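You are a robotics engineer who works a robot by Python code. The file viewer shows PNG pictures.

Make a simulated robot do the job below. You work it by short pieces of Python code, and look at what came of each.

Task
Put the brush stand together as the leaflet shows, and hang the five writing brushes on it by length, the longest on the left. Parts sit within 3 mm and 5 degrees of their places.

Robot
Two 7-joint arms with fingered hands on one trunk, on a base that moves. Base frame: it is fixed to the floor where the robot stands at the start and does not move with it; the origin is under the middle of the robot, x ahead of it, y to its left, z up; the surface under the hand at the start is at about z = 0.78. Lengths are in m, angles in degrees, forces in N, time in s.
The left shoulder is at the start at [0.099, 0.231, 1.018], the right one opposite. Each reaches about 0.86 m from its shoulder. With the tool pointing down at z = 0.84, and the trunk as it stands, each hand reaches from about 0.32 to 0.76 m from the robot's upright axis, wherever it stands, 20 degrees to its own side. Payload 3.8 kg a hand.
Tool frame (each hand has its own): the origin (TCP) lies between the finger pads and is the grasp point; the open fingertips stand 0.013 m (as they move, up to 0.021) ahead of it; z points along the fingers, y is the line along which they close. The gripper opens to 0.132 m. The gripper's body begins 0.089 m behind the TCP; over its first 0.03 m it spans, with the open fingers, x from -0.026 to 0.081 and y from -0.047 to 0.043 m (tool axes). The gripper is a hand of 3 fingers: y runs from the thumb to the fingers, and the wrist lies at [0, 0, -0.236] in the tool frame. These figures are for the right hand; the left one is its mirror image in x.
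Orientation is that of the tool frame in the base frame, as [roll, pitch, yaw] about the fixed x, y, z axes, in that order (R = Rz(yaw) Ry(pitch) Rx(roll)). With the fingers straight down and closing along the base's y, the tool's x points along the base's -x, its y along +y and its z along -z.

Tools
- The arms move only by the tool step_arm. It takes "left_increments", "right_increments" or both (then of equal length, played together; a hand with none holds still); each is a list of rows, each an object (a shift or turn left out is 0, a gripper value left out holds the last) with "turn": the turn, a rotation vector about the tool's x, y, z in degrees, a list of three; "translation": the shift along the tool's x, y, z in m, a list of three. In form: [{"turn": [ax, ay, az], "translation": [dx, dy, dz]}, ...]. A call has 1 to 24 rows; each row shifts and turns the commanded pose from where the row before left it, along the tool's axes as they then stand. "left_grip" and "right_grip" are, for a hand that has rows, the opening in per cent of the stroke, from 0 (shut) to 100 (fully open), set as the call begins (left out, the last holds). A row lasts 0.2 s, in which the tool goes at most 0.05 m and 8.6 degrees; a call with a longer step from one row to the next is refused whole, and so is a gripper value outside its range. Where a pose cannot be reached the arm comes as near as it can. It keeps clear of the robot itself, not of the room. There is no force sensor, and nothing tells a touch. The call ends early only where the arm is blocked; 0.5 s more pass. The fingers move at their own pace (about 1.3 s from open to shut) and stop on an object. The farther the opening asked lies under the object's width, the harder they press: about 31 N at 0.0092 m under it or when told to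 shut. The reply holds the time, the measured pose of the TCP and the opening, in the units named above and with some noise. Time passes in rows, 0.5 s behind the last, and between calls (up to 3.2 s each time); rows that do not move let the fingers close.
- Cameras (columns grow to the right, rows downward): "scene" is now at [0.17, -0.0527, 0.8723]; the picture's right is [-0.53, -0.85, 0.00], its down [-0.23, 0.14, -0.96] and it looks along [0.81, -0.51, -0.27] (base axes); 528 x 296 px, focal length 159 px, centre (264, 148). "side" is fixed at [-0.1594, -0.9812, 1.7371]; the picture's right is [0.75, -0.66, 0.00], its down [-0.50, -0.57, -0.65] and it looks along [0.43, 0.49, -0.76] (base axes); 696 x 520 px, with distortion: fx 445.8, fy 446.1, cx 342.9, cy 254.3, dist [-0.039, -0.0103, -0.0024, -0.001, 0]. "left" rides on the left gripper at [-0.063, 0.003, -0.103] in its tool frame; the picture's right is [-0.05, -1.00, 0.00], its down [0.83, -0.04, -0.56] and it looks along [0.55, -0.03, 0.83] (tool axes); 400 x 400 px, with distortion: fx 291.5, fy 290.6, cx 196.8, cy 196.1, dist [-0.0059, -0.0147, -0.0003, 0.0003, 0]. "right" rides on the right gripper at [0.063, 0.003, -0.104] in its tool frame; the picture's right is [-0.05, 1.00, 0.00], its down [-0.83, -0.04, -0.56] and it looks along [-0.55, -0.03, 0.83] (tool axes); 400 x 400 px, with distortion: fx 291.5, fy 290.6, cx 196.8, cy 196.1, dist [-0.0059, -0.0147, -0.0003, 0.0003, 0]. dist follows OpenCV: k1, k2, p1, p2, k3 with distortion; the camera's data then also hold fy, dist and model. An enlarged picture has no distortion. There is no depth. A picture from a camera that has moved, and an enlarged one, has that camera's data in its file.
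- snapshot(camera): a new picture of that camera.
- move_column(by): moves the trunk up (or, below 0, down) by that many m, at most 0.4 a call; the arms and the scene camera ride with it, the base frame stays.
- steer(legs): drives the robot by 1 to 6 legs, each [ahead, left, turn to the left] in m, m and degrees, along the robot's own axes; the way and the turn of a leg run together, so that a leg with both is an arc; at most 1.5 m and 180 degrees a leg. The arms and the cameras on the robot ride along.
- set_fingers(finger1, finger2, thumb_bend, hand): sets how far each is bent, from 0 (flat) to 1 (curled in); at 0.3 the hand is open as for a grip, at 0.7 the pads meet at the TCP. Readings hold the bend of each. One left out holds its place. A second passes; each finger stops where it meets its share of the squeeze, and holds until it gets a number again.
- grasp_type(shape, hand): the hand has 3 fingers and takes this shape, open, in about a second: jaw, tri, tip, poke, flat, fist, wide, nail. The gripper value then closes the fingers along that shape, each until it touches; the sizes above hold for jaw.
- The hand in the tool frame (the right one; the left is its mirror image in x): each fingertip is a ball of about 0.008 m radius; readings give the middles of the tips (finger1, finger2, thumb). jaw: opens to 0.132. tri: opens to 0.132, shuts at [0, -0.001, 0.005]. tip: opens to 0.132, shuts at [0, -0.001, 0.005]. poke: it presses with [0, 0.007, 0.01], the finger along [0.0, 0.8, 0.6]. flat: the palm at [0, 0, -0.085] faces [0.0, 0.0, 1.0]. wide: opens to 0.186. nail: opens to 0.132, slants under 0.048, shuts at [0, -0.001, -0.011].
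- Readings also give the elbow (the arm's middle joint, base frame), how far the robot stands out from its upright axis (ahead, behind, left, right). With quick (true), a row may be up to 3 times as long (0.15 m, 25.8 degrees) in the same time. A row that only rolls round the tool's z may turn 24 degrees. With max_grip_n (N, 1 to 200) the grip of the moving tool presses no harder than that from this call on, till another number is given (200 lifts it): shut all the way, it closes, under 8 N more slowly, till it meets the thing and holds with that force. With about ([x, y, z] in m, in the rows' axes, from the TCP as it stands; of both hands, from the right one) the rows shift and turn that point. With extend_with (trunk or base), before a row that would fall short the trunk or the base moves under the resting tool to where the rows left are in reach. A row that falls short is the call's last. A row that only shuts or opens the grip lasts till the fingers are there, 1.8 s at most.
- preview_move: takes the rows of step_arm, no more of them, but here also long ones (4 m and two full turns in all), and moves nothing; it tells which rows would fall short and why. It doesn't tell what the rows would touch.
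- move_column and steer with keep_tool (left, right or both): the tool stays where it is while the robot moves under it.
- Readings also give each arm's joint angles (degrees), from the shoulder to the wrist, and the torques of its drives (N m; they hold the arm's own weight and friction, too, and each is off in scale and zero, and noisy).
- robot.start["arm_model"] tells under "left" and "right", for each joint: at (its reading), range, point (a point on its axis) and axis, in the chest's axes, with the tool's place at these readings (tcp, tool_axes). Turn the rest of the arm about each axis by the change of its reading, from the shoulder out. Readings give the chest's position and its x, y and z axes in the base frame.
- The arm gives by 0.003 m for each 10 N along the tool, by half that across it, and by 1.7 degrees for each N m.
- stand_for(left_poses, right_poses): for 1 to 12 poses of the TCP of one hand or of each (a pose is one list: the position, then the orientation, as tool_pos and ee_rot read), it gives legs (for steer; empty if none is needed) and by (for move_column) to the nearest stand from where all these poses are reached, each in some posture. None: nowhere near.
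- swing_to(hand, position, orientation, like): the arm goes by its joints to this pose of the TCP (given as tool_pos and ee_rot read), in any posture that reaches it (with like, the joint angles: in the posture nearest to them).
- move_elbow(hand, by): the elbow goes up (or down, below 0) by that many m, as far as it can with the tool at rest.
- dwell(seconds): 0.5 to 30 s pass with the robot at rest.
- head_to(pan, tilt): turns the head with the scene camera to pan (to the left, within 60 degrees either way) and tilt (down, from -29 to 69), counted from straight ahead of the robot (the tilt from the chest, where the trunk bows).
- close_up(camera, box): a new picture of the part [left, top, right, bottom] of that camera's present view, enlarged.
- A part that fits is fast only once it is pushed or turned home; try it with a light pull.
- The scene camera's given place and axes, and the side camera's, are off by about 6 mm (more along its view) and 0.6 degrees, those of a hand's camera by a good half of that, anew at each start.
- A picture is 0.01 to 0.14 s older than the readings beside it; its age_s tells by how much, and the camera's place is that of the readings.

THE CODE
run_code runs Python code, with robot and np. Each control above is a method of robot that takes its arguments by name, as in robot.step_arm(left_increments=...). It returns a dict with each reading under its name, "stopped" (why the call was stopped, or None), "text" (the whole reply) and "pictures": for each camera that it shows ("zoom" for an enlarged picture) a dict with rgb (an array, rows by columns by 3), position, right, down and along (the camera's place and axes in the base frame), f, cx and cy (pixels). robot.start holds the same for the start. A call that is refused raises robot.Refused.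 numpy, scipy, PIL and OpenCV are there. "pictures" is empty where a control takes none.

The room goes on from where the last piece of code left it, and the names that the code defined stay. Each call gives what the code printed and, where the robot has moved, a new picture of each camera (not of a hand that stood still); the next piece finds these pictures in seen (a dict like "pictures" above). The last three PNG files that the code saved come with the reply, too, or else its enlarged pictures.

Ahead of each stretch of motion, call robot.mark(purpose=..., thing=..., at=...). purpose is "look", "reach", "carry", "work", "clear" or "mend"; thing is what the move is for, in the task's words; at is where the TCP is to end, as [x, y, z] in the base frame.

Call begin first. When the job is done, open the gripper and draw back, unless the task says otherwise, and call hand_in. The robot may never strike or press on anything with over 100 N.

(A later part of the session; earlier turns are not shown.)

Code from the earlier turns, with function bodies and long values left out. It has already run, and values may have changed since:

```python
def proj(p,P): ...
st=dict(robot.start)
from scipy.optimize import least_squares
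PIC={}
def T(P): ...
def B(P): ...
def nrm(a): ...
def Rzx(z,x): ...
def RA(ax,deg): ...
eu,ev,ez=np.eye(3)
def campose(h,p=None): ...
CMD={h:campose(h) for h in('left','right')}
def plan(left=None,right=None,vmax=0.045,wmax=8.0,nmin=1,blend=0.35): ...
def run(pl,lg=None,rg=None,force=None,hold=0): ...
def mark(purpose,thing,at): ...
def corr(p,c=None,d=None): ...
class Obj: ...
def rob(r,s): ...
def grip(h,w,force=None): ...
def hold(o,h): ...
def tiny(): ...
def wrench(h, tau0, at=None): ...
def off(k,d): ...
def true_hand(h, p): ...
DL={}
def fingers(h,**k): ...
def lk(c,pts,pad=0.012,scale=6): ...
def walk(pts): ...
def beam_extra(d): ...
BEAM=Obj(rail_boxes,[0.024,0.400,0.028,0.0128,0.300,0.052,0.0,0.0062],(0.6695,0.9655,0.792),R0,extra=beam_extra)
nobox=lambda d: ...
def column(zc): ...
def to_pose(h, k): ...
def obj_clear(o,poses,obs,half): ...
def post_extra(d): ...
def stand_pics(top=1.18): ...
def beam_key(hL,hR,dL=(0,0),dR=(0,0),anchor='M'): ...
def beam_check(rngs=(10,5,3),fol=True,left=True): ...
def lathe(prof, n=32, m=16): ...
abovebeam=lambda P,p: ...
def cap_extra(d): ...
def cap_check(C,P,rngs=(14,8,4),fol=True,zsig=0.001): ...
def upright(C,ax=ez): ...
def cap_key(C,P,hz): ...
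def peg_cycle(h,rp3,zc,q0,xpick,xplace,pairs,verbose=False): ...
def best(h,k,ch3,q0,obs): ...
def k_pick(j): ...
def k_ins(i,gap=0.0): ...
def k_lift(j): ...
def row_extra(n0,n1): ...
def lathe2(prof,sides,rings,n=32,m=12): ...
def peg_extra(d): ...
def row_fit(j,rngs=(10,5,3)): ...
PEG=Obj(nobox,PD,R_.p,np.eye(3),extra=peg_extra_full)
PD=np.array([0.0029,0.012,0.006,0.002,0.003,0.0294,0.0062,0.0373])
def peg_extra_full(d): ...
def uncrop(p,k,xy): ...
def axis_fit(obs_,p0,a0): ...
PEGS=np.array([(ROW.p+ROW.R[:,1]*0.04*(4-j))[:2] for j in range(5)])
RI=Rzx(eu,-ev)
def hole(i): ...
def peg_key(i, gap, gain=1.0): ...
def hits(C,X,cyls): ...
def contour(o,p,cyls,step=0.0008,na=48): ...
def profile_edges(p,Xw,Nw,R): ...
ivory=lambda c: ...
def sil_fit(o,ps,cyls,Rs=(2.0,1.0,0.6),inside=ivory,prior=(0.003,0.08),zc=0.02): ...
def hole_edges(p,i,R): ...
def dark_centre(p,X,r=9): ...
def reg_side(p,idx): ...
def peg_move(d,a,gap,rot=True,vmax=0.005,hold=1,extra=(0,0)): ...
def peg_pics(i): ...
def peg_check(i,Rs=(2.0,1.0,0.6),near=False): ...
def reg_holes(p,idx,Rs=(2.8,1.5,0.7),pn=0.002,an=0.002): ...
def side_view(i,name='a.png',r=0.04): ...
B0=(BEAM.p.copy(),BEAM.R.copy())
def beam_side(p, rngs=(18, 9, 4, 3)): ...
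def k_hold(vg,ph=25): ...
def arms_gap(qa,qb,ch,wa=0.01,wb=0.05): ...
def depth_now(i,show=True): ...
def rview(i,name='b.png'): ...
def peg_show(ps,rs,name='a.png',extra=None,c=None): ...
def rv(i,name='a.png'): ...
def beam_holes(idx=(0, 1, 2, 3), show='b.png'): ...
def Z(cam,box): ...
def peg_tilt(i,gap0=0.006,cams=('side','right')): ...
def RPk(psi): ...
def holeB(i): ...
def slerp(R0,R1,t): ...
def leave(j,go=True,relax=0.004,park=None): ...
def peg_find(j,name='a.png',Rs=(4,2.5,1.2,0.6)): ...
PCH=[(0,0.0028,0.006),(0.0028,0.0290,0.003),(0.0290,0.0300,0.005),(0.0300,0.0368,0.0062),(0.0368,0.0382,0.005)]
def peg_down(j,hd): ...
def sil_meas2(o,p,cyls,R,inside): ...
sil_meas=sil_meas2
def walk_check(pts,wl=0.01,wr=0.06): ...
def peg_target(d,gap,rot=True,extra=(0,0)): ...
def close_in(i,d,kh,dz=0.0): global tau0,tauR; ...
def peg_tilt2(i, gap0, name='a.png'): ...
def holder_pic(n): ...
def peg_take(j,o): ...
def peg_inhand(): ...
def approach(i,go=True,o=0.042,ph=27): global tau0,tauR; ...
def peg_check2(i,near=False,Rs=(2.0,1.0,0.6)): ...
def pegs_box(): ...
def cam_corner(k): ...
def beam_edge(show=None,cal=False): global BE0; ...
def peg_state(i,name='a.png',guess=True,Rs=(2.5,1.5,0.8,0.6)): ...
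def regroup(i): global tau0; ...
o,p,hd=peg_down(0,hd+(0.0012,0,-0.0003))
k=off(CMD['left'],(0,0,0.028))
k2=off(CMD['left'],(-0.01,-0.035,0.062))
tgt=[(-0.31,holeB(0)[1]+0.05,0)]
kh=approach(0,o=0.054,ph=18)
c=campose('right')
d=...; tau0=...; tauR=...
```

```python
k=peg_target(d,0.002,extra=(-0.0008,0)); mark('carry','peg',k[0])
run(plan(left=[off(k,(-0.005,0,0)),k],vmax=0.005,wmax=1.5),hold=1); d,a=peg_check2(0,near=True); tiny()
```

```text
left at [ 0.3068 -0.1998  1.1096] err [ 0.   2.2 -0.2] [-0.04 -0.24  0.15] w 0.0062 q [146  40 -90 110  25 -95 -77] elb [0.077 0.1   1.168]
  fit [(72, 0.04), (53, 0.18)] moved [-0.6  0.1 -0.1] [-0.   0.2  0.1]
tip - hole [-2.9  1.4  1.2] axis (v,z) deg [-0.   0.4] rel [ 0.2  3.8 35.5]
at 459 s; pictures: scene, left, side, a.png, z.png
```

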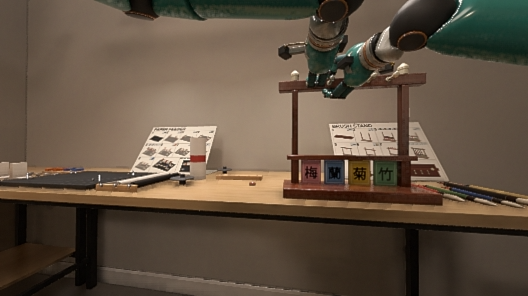

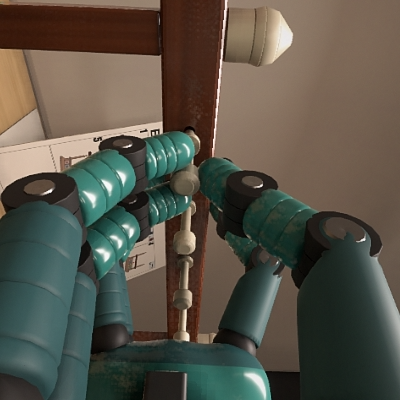

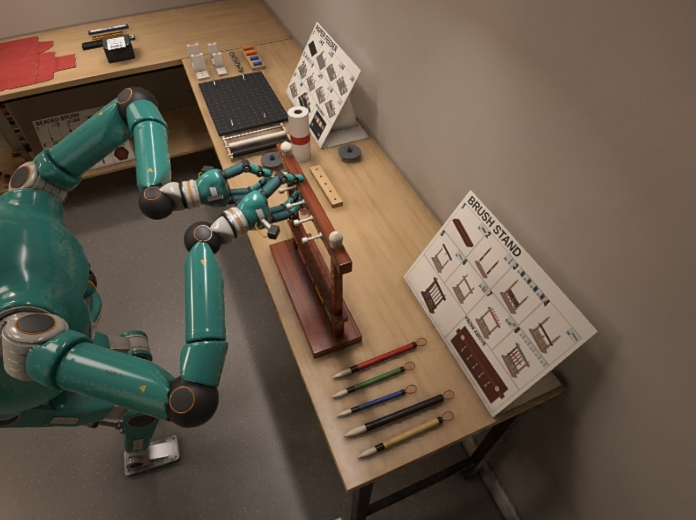

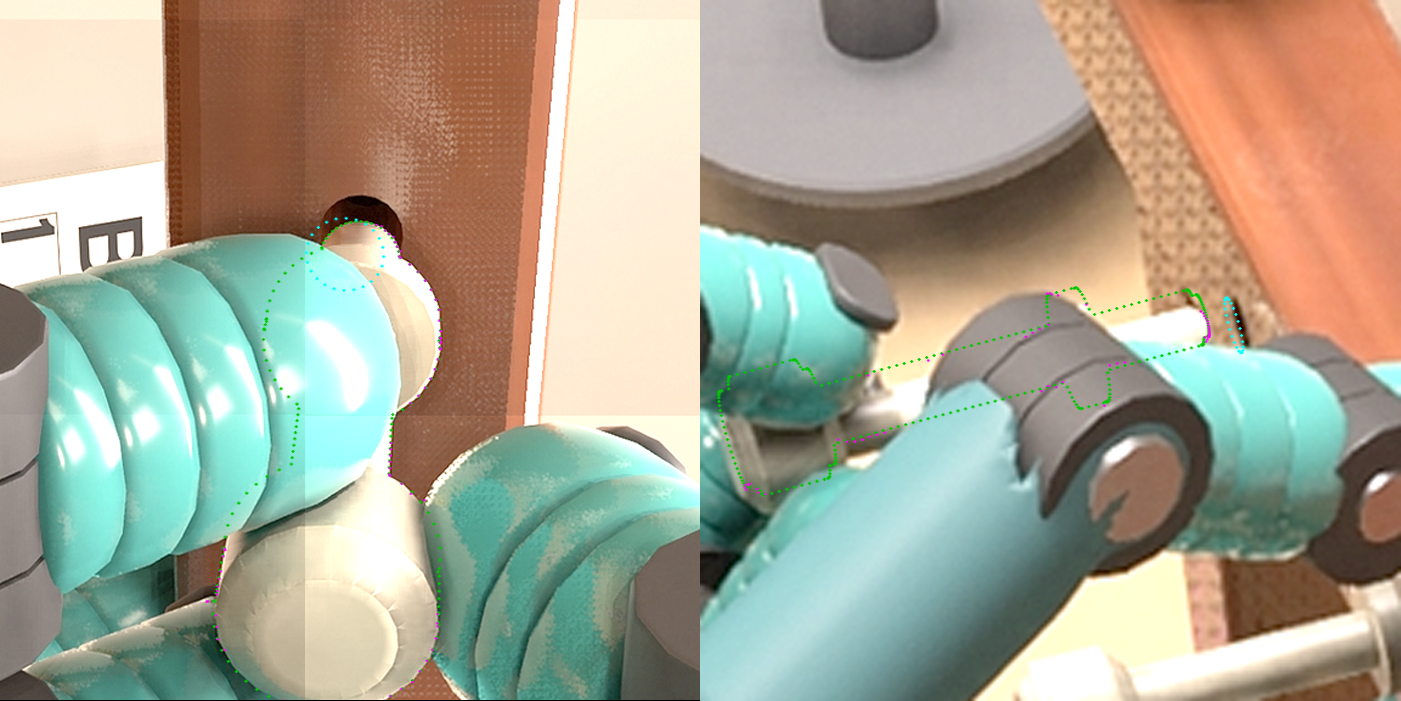

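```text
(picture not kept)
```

```python
PEG.rel=(np.array([0.0008,0.0038,0.0366]),PEG.rel[1]); d,a=peg_check2(0,near=False)
```

```text
hand cam [18] dr -0.01 [-1.   0.8 -2. ] [ 0.    0.08 -0.2 ]
  fit [(71, 0.05), (72, 0.07)] moved [-0.6  0.5  0.1] [ 0.  -0.2 -0.1]
tip - hole [-3.1 -0.1  0.1] axis (v,z) deg [0.1 0.5] rel [ 0.3  3.7 35.9]
at 459 s; pictures: a.png
```

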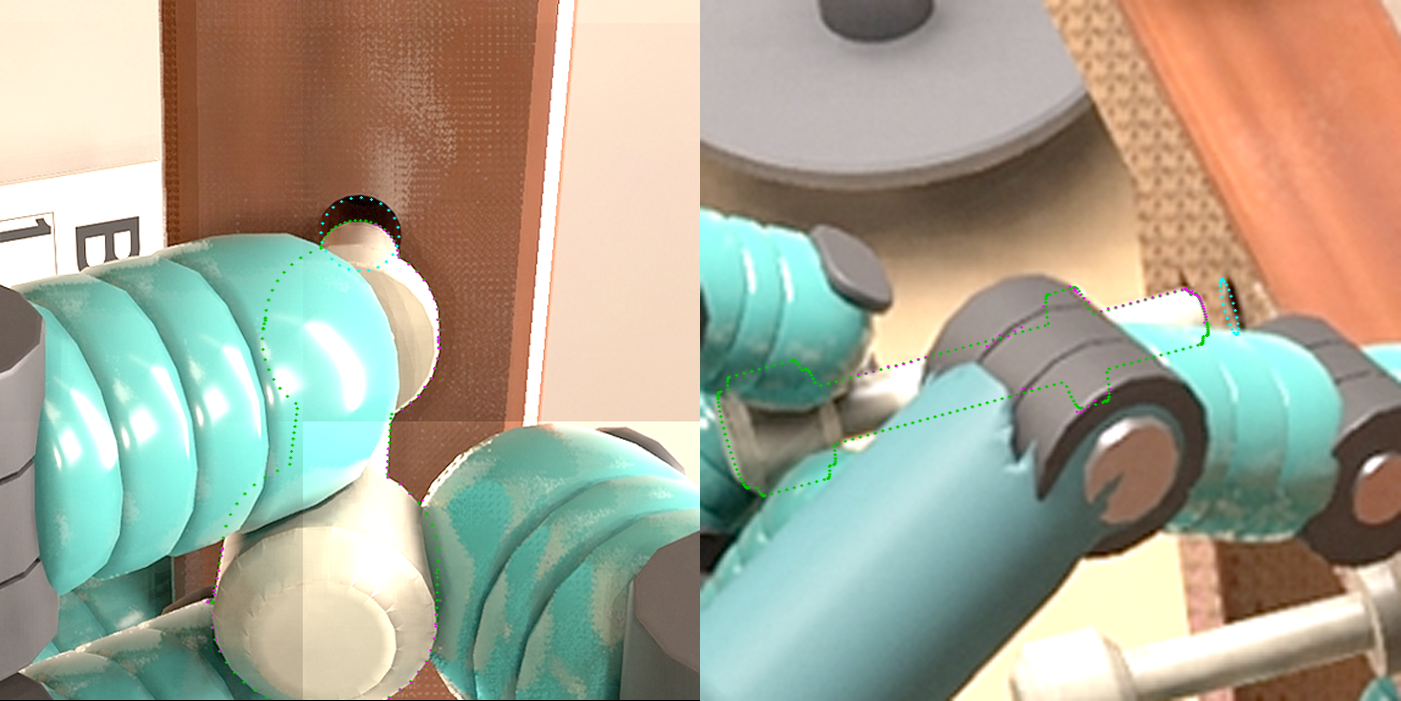

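```python
k=off(CMD['left'],(0.0095,0.0009,0.0002)); mark('work','peg',k[0])
run(plan(left=k,vmax=0.003),hold=1); print(wrench('left',tau0),wrench('right',tauR),st['left_fingertips'])
beam_edge(); PEG.p=hole(0)-BEAM.R[:,0]*0.0083; PEG.R=Rzx(-BEAM.R[:,0],ev); hdh=peg_state(0,guess=False); rv(0,'b.png'); tiny()
```

```text
left at [ 0.317  -0.1994  1.1086] err [ 0.7  1.6 -1.4] [ 0.18 -0.17  0.06] w 0.0058 q [146  40 -90 109  25 -93 -77] elb [0.081 0.101 1.167]
(array([-3.8, -0. , -0.2]), array([-0.03, -0.11,  0.07])) (array([ 2. , -0.7,  1.1]), array([-0.11,  0.23,  0.13])) [[-0.0119, 0.0079, 0.003], [0.0118, 0.0088, 0.005], [0.0, -0.009, 0.0033]]
beam back -0.5 yaw -1.0 (28 points)
beam back -0.6 yaw -1.0 (28 points)
  fit [(53, 0.07), (59, 0.12)] moved [ 0.9 -0.6 -0.1] [ 0.1 -0.4 -2.5]
collar-hole [-7.3 -0.6 -0.1] tilt (v,z) [-0.4 -2.5] head end in hand [ 1.7  4.8 -2.8]
at 461 s; pictures: scene, left, side, a.png, b.png, z.png
```

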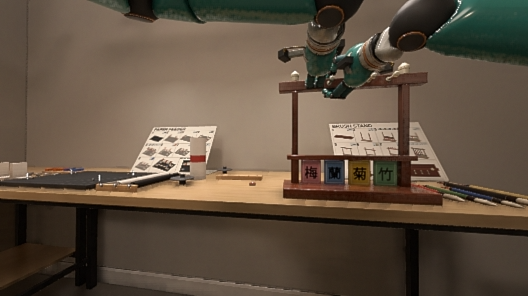

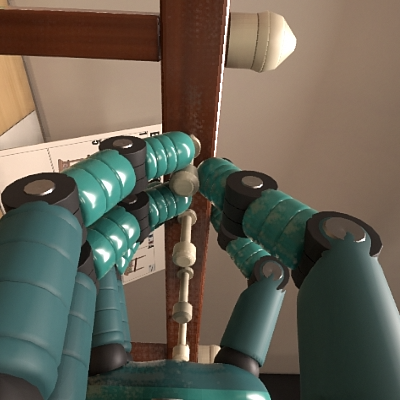

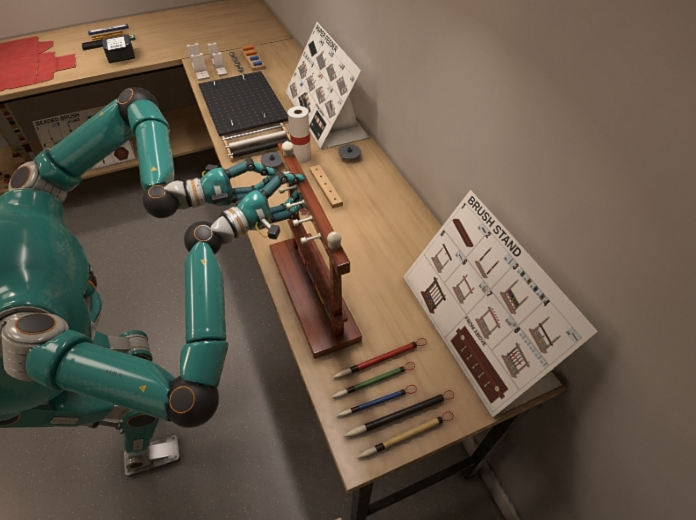

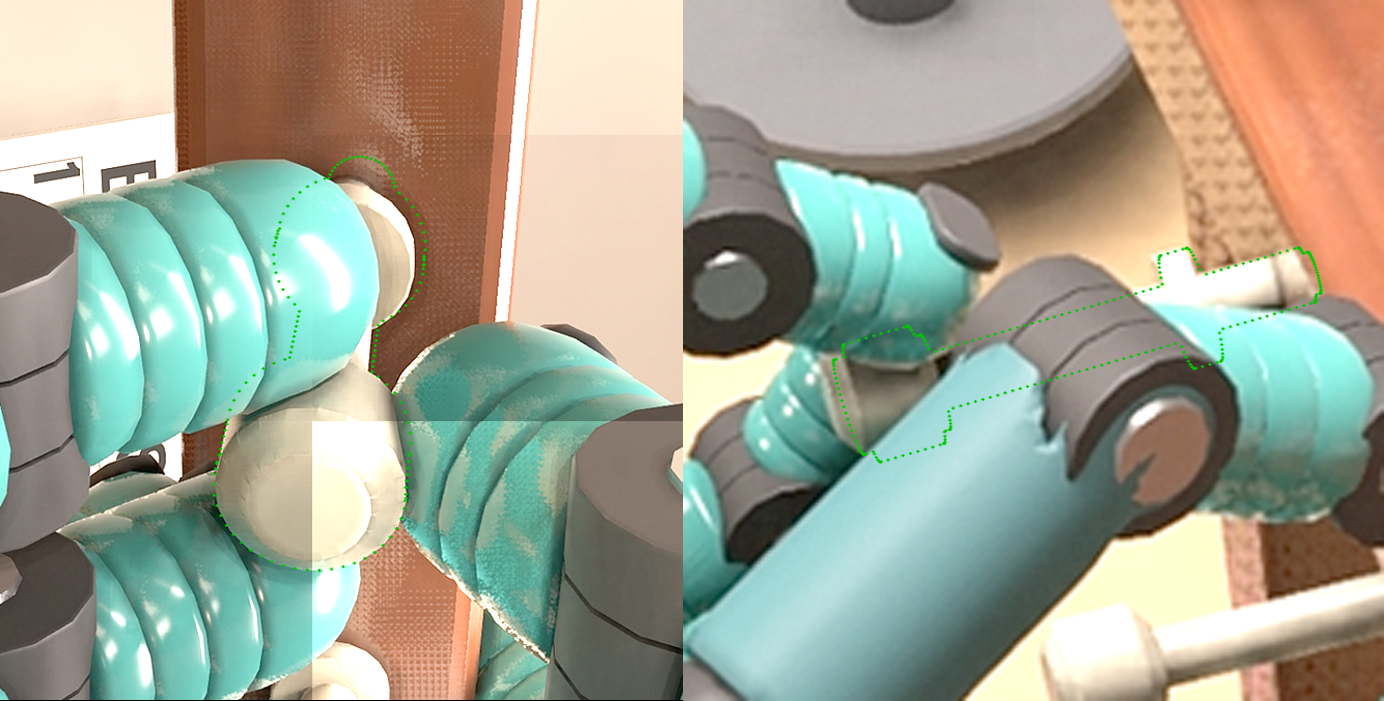

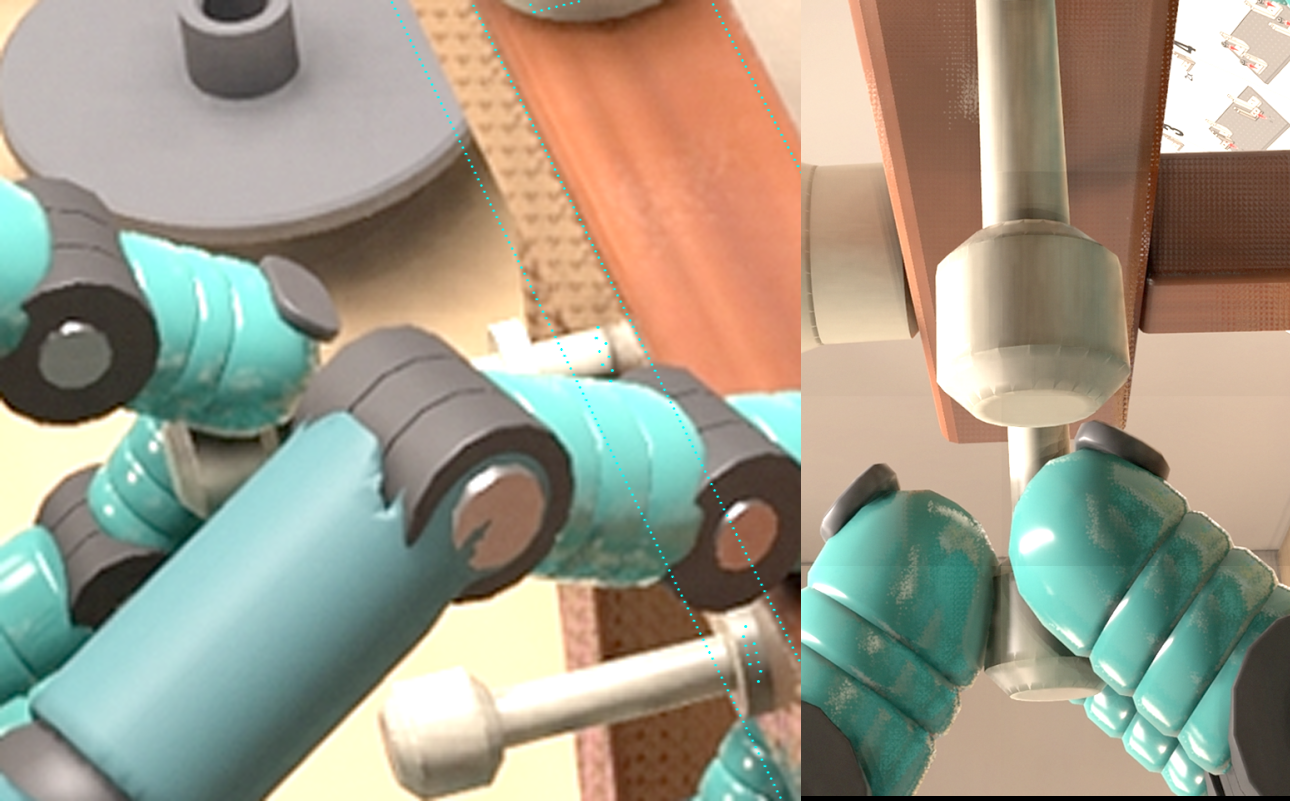

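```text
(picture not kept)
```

```python
k=off(CMD['left'],(0.003,0.0003,0.0008)); mark('work','peg',k[0])
run(plan(left=k,vmax=0.002),hold=1); print(wrench('left',tau0),wrench('right',tauR),st['left_fingertips'])
beam_edge(); PEG.p=hole(0)-BEAM.R[:,0]*0.0075; PEG.R=Rzx(-BEAM.R[:,0],ev); hdh=peg_state(0,guess=False); rv(0,'b.png'); tiny()
```

```text
left at [ 0.3172 -0.2011  1.1102] err [-2.1 -0.3 -0.5] [ 0.01 -0.15  0.21] w 0.0056 q [146  40 -90 108  25 -93 -77] elb [0.081 0.107 1.164]
(array([-5. ,  1.4, -1.3]), array([-0.1 , -0.36, -0.18])) (array([ 3.4, -0.6,  1.3]), array([-0.09,  0.2 ,  0.1 ])) [[-0.0119, 0.0079, 0.003], [0.0118, 0.0088, 0.005], [0.0, -0.009, 0.0033]]
beam back -0.7 yaw -1.7 (28 points)
beam back -0.7 yaw -1.7 (28 points)
  fit [(48, 0.14), (55, 0.13)] moved [ 0.8 -0.7 -0.1] [ 0.2 -6.   0.5]
collar-hole [-6.7 -0.6 -0.1] tilt (v,z) [-6.   0.5] head end in hand [ 3.1  4.6 -1. ]
at 461 s; pictures: scene, side, a.png, b.png, z.png
```

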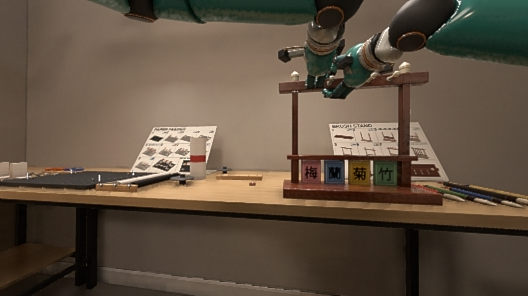

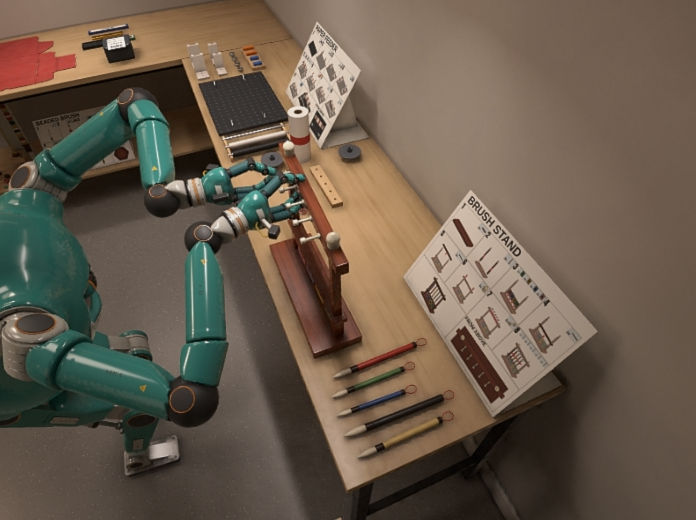

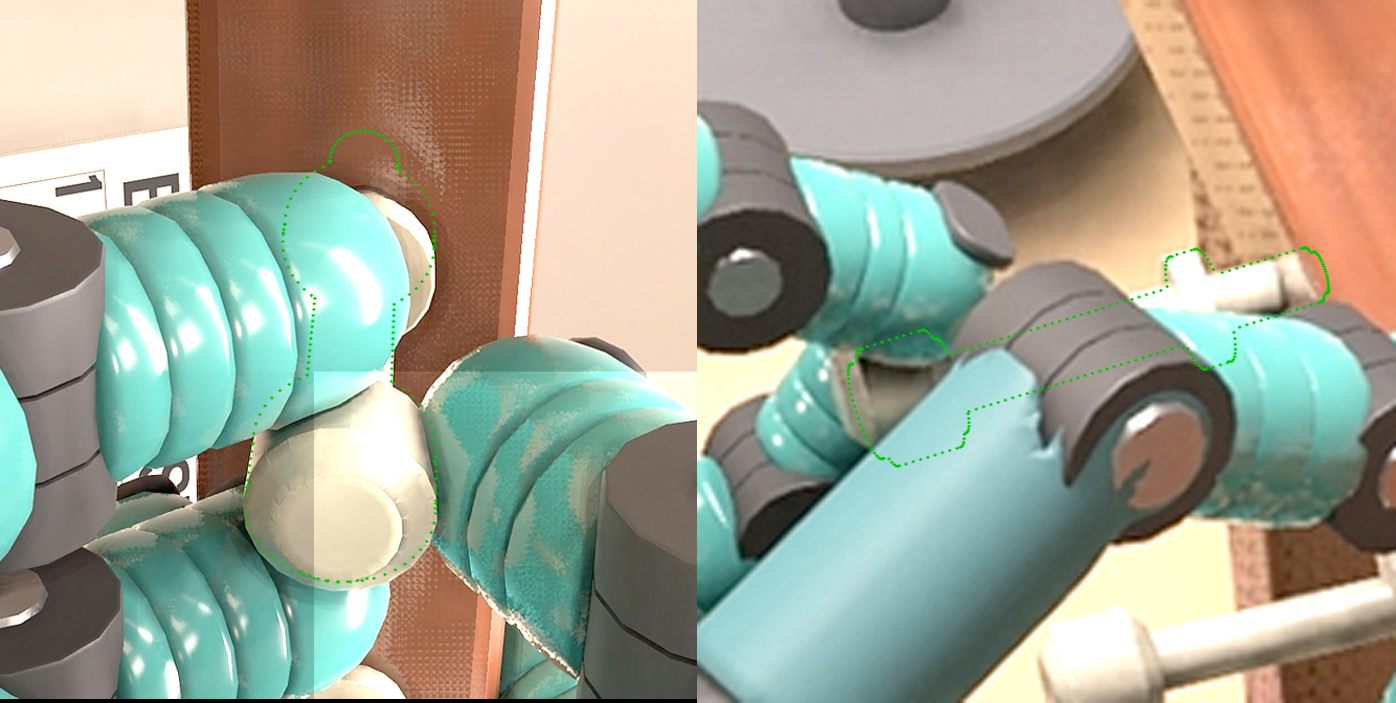

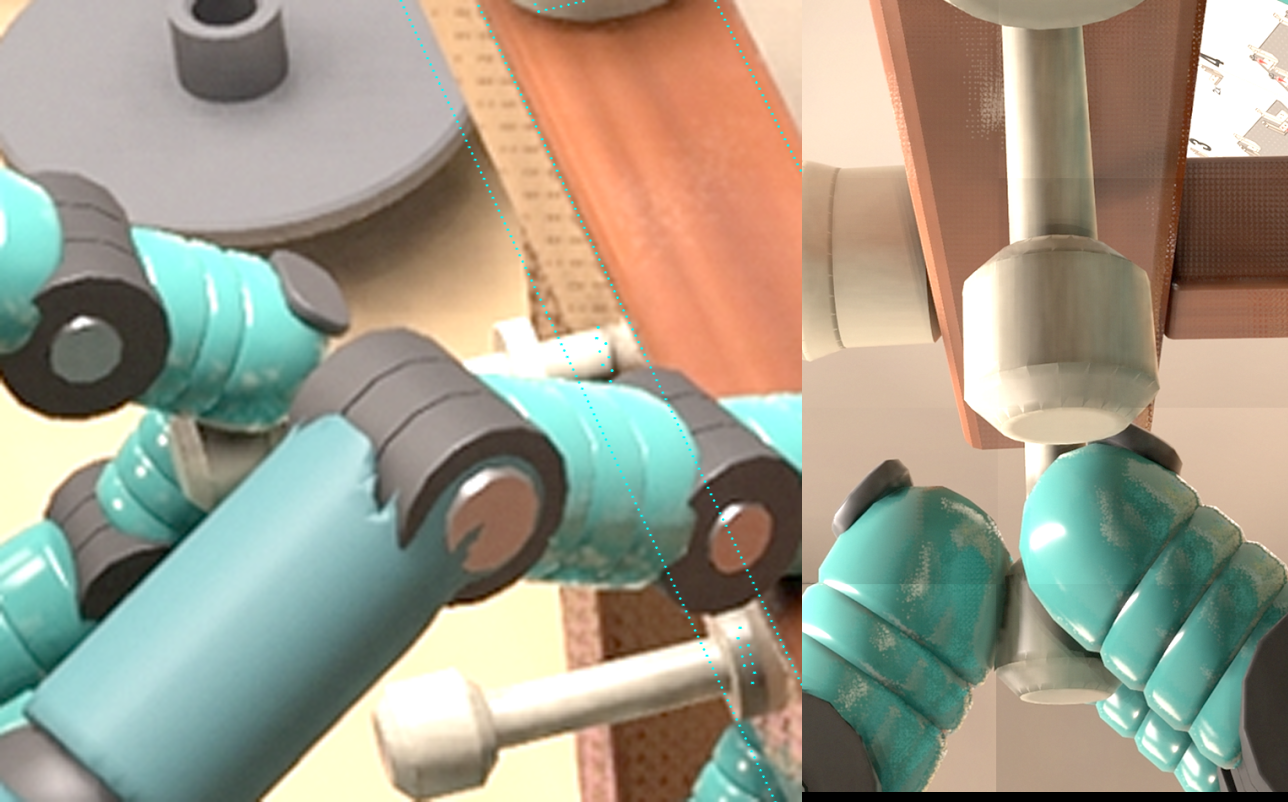

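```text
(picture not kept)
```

```python
mark('reach','peg',CMD['left'][0]+(-0.028,0,-0.006)); grip('left',0.016,force=30)
beam_edge(); PEG.p=hole(0)-BEAM.R[:,0]*0.0078; PEG.R=Rzx(nrm(-BEAM.R[:,0]+(0,-0.02,-0.04)),ev)
def reg_pegs(p,idx,Rs=(2.5,1.2,0.6)):
    # register a hand picture on seated pegs
    d0=p.get('d',np.zeros(6)).copy(); p['d']=d0.copy()
    for R in Rs:
        M=[]
        for j in idx:
            o=Obj(nobox,PD,hole(j),Rzx(-BEAM.R[:,0],BEAM.R[:,1])); X,uv,n,sc=sil_meas(o,p,PCH,R,ivory); M.append((X@o.R.T+o.p,uv,n,sc))
        X,uv,n,sc=[np.concatenate([m[k] for m in M]) for k in range(4)]
        if len(X)<15: print('  no pegs'); return
        d1=p['d'].copy(); f=lambda x:np.r_[rob(((proj(corr(p,None,d1+x),B(X))-uv)*n).sum(1)/sc/0.15,max(1,R*3))/2,(d1+x-d0)[:3]/0.002,(d1+x-d0)[3:]/0.002]
        p['d']=d1+least_squares(f,np.zeros(6),x_scale=0.001).x
    print('  cam on pegs',len(X),(T(corr(p)['position']-corr(p,None,np.zeros(6))['position'])*1000).round(1),np.degrees(p['d'][3:]).round(2)); DL[p['cam']]=p['d'].copy()
def peg_state0(name='a.png',Rs=(2.5,1.5,0.8,0.6)):
    i=0; beam_edge(); box=[hole(i)+(x,y,z) for x in(-.052,.004) for y in(-.012,.012) for z in(-0.014,0.014)]
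    pa=lk('left',box+[hole(1)+(-0.04,-0.008,z) for z in(-0.01,0.01)],0.003); pb=lk('side',box,0.015); reg_pegs(pa,[1])
    g=(hole(i)-PEG.p)@BEAM.R[:,0]; cy=[(-min(max(g-0.001,0.0005),0.011),0,0.0029)]+PCH
    sil_fit(PEG,[pa,pb],cy,Rs=Rs); peg_show([pa,pb],(0.026,0.036),name); tr=true_hand('left',pa); hd=PEG.p+PEG.R[:,2]*0.0382
    print('collar-hole',((PEG.p-hole(i))@BEAM.R*1000).round(1),'tilt (v,z)',np.degrees(PEG.R[:,2]@BEAM.R)[1:].round(1),'head end in hand',((hd-tr[0])@tr[1]*1000).round(1)); return (hd-tr[0])@tr[1]
hdh=peg_state0(); tiny()
```

```text
left at [ 0.3187 -0.1995  1.1102] err [-0.5  1.3 -0.6] [ 0.06 -0.21  0.19] w 0.0159 q [146  40 -90 108  25 -92 -77] elb [0.081 0.107 1.164]
   tips [[-0.0119, 0.0149, 0.0054], [0.0126, 0.015, 0.0052], [-0.0011, -0.0172, 0.0041]]
beam back -0.6 yaw 0.1 (27 points)
beam back -0.5 yaw 0.1 (27 points)
  cam on pegs 150 [-1.8  2.4 -1.5] [ 0.1   0.02 -0.25]
  fit [(106, 0.05), (83, 0.13)] moved [ 0.9 -0.1  0.1] [-0.1  0.6  2.7]
collar-hole [-7.  -0.1  0.1] tilt (v,z) [-0.5  0.4] head end in hand [ 4.1  4.7 -5.4]
at 462 s; pictures: scene, left, side, a.png, z.png
```

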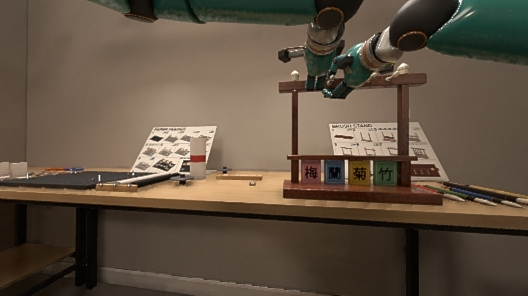

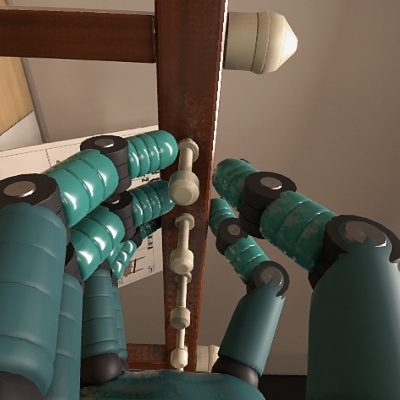

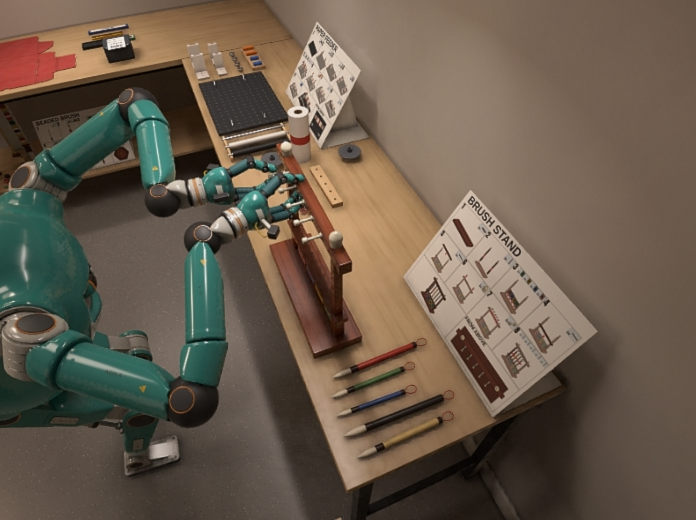

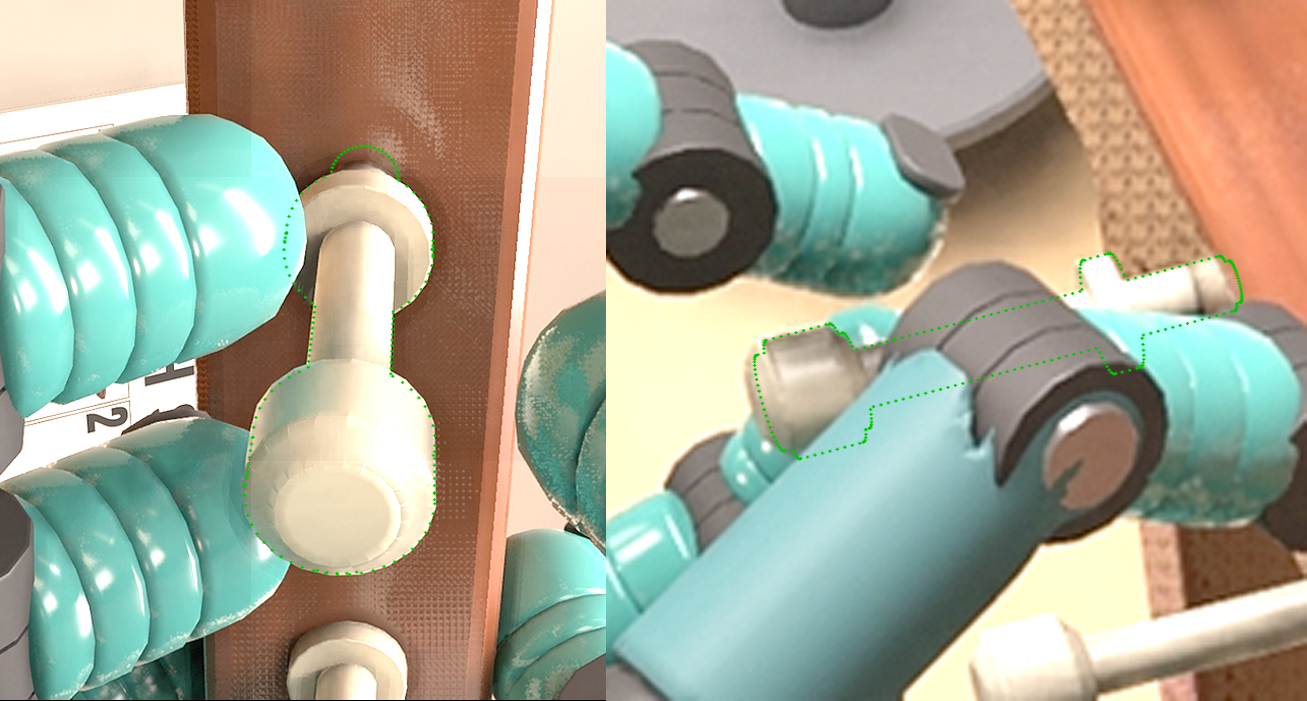

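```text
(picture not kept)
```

```python
tr=true_hand('left',PIC['cur_left']); hd=PEG.p+PEG.R[:,2]*0.0385; Rn=RA(ev,1.5)@RI; c=CMD['left']; z0=((hd-tr[0])@tr[1])[2]
tgt=hd-Rn@np.array([0.002,-0.0042,0.0225]); k3=(c[0]+tgt-tr[0],Rn@tr[1].T@c[1]); k1=off(c,(-0.002,-0.002,-0.003)); k2=off(c,(z0-0.019,-0.002,-0.004)); mark('reach','peg',k3[0]); print(k3[0]-c[0])
run(plan(left=[k1,k2,k3],vmax=0.012,wmax=3,blend=0.2))
fingers('left',finger1=0.735,finger2=0.735,thumb_bend=0.735); tau0=np.array(st['left_joint torques']); hdh=peg_state0(); rv(0,'b.png'); tiny()
```

```text
[-0.0285 -0.002  -0.0083]
left at [ 0.29   -0.2028  1.1011] err [-0.8 -0.1 -1.4] [-0.18 -0.32 -0.06] w 0.0163 q [146  38 -89 112  27 -99 -76] elb [0.078 0.092 1.167]
tips [[-0.0127, 0.0039, 0.003], [0.0122, 0.0052, 0.0035], [0.0001, -0.0061, 0.0028]] w 0.0 [0.72, 0.72, 0.72]
beam back -0.5 yaw 0.1 (27 points)
  cam on pegs 78 [-1.   1.9 -0.5] [ 0.1   0.03 -0.25]
  fit [(69, 0.05), (112, 0.13)] moved [-0.5 -0.3  0. ] [-0.   1.2  0. ]
collar-hole [-7.5 -0.4  0.1] tilt (v,z) [0.6 0.4] head end in hand [-0.4 -4.2 21.6]
at 465 s; pictures: scene, left, side, a.png, b.png, z.png
```

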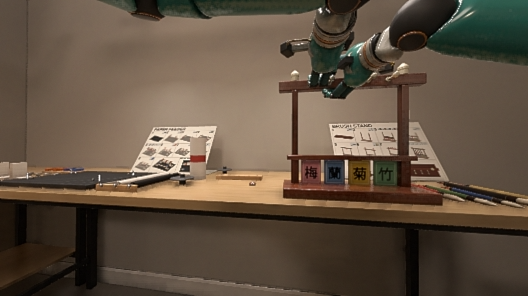

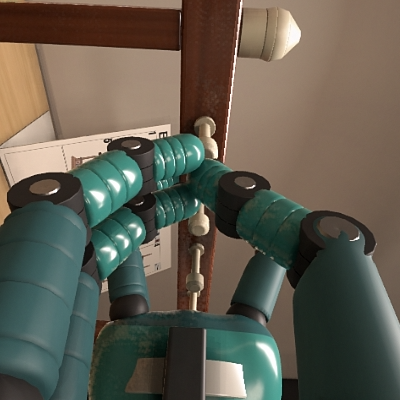

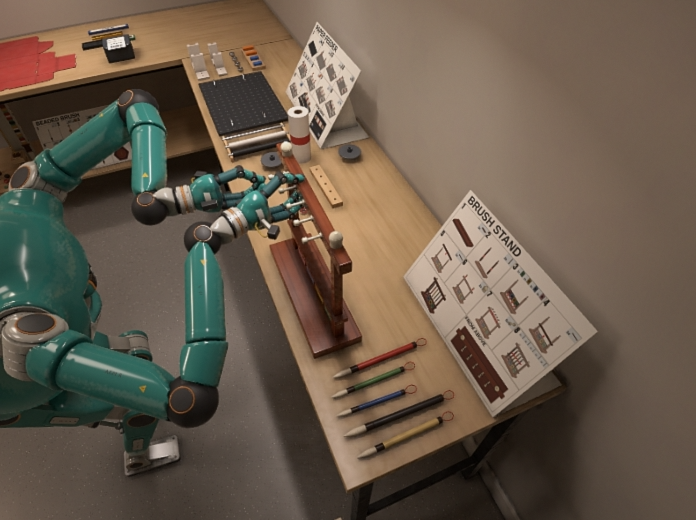

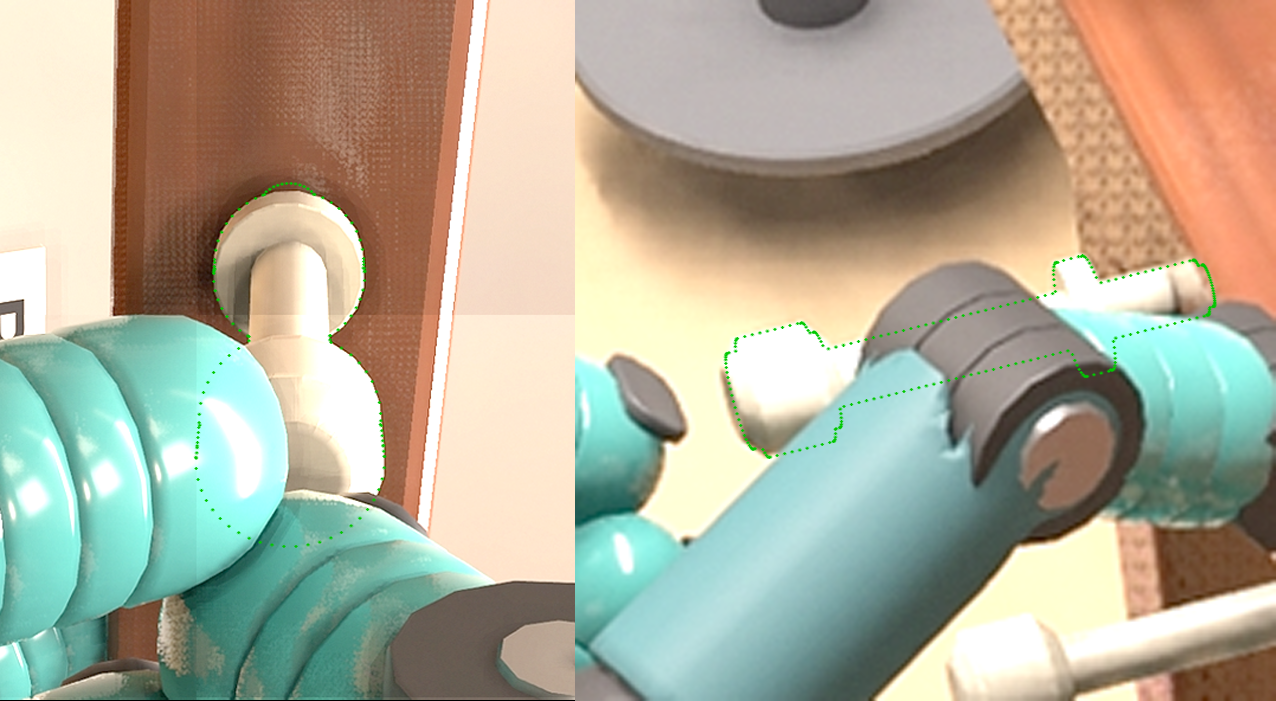

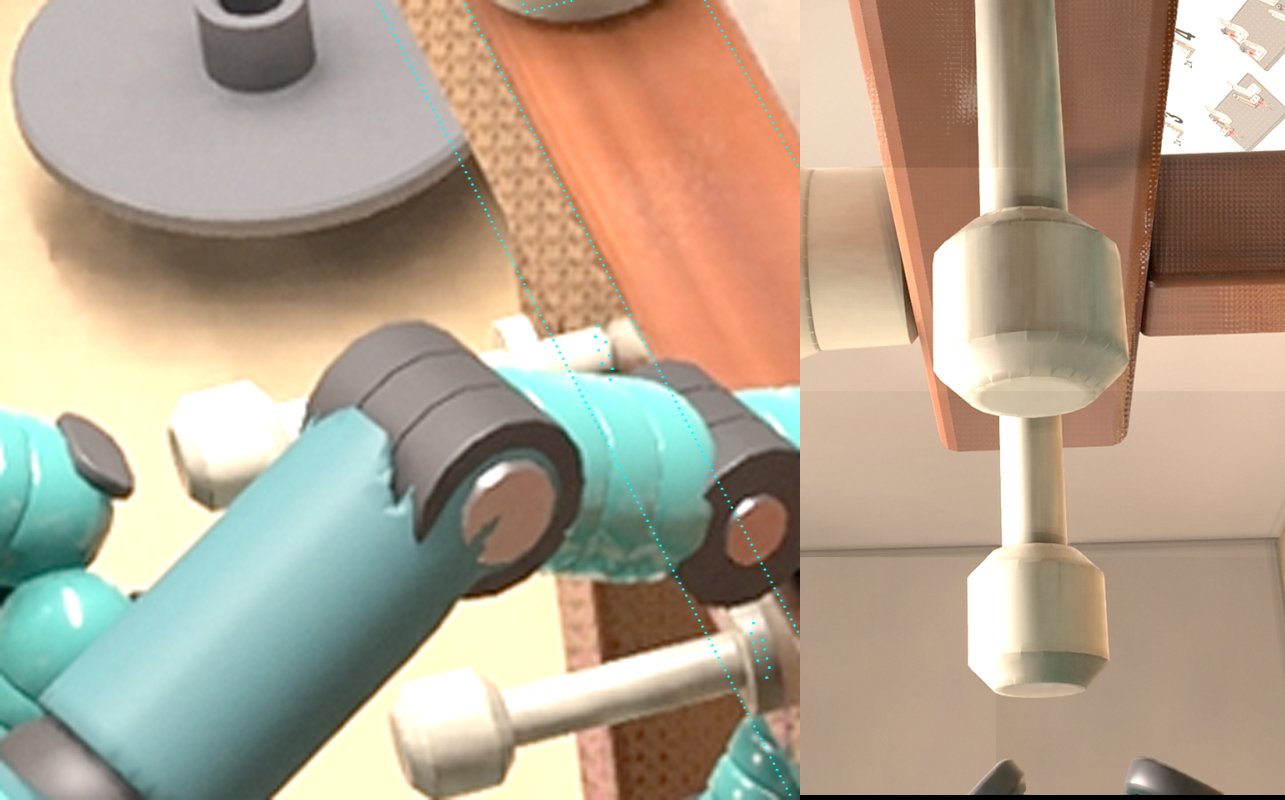

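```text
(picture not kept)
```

```python
c=CMD['left']; k1=off(c,(0.005,0.0017,-0.0008)); k2=off(c,(0.009,0.0017,-0.0008)); k3=off(c,(0.0195,0.0045,0.0008)); mark('work','peg',k3[0])
run(plan(left=[k1,k2,k3],vmax=0.004,blend=0.2),hold=1); print(wrench('left',tau0),wrench('right',tauR),st['left_fingertips'])
beam_edge(); PEG.p=hole(0)-BEAM.R[:,0]*0.0052; PEG.R=Rzx(-BEAM.R[:,0],ev); hdh=peg_state0(); rv(0,'b.png'); tiny()
```

```text
left at [ 0.307  -0.198   1.1025] err [-3.3  0.2 -0.8] [-0.25 -0.36 -0.24] w 0.0 q [146  39 -89 109  26 -96 -77] elb [0.083 0.098 1.163]
(array([-6.6, -0.3, -0.8]), array([ 0.04, -0.16,  0.01])) (array([ 7.3, -0.6,  1.5]), array([ 0.02, -0.04,  0.09])) [[-0.0114, 0.0054, 0.0028], [0.0122, 0.0052, 0.0035], [0.0001, -0.0048, 0.0031]]
beam back -0.6 yaw -4.2 (25 points)
beam back -0.6 yaw -4.2 (25 points)
  cam on pegs 112 [-1.1  1.4 -1.9] [ 0.14 -0.   -0.26]
  fit [(46, 0.05), (112, 0.11)] moved [ 0.8 -0.7 -0.3] [-0.1 -1.1 -0.7]
collar-hole [-4.3 -0.6 -0.3] tilt (v,z) [-1.1 -0.7] head end in hand [ 1.4 -2.7 15.9]
at 467 s; pictures: scene, left, side, a.png, b.png, z.png
```

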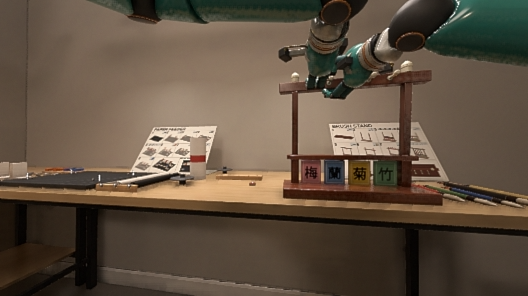

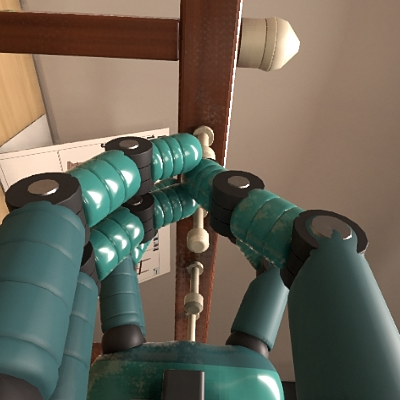

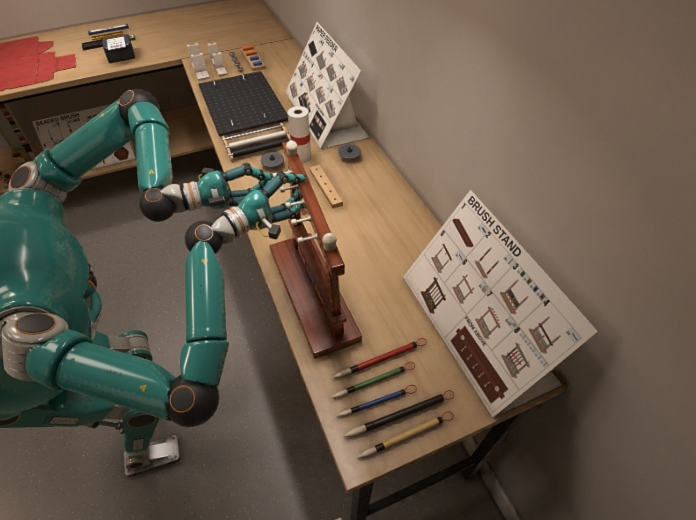

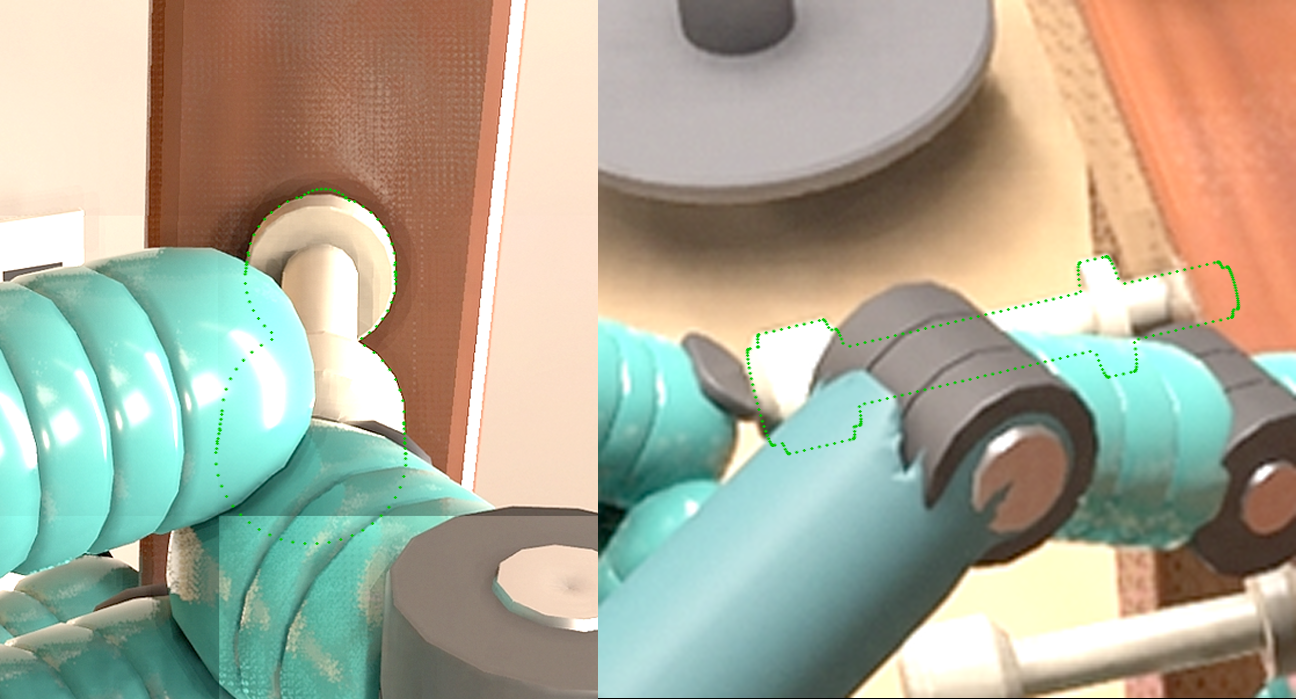

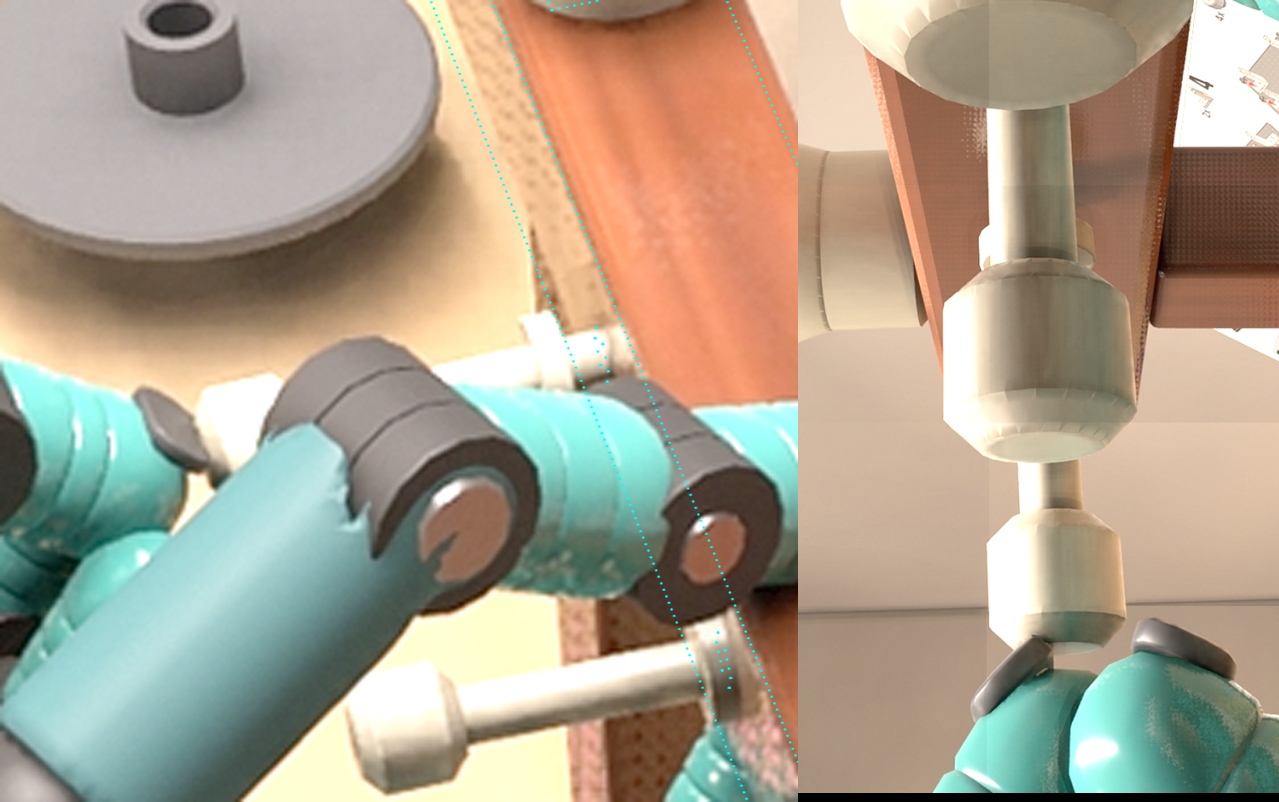

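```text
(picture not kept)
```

```python
c=CMD['left']; k1=off(c,(0.002,0.0012,0.0005)); k2=off(c,(0.012,0.002,0.0005)); mark('work','peg',k2[0])
run(plan(left=[k1,k2],vmax=0.0025,blend=0.3),hold=1); print(wrench('left',tau0),wrench('right',tauR),st['left_fingertips'])
beam_edge('c.png'); PEG.p=hole(0)-BEAM.R[:,0]*0.0003; PEG.R=Rzx(-BEAM.R[:,0],ev); hdh=peg_state0(); rv(0,'b.png')
```

```text
left at [ 0.317  -0.1976  1.1028] err [-5.3 -1.3 -1. ] [-0.22 -0.41 -0.44] w 0.0 q [145  39 -90 108  25 -94 -77] elb [0.079 0.1   1.16 ]
(array([-13.5,  -0.3,   0.4]), array([ 0.03, -0.08, -0.02])) (array([13.1,  0.2,  2.7]), array([-0.08,  0.27,  0.01])) [[-0.0114, 0.0054, 0.0028], [0.0122, 0.0052, 0.0035], [0.0, -0.0029, 0.0014]]
beam back 1.5 yaw -4.5 (25 points)
beam back 1.5 yaw -4.5 (25 points)
  cam on pegs 139 [-2.6  2.3 -1. ] [ 0.2   0.09 -0.21]
  fit [(39, 0.04), (114, 0.07)] moved [ 1.  -0.2 -0.3] [-0.  -0.2 -0.9]
collar-hole [ 0.7 -0.2 -0.3] tilt (v,z) [-0.2 -1. ] head end in hand [ 2.  -1.5 15. ]
at 469 s; pictures: scene, left, side, c.png, a.png, b.png
```

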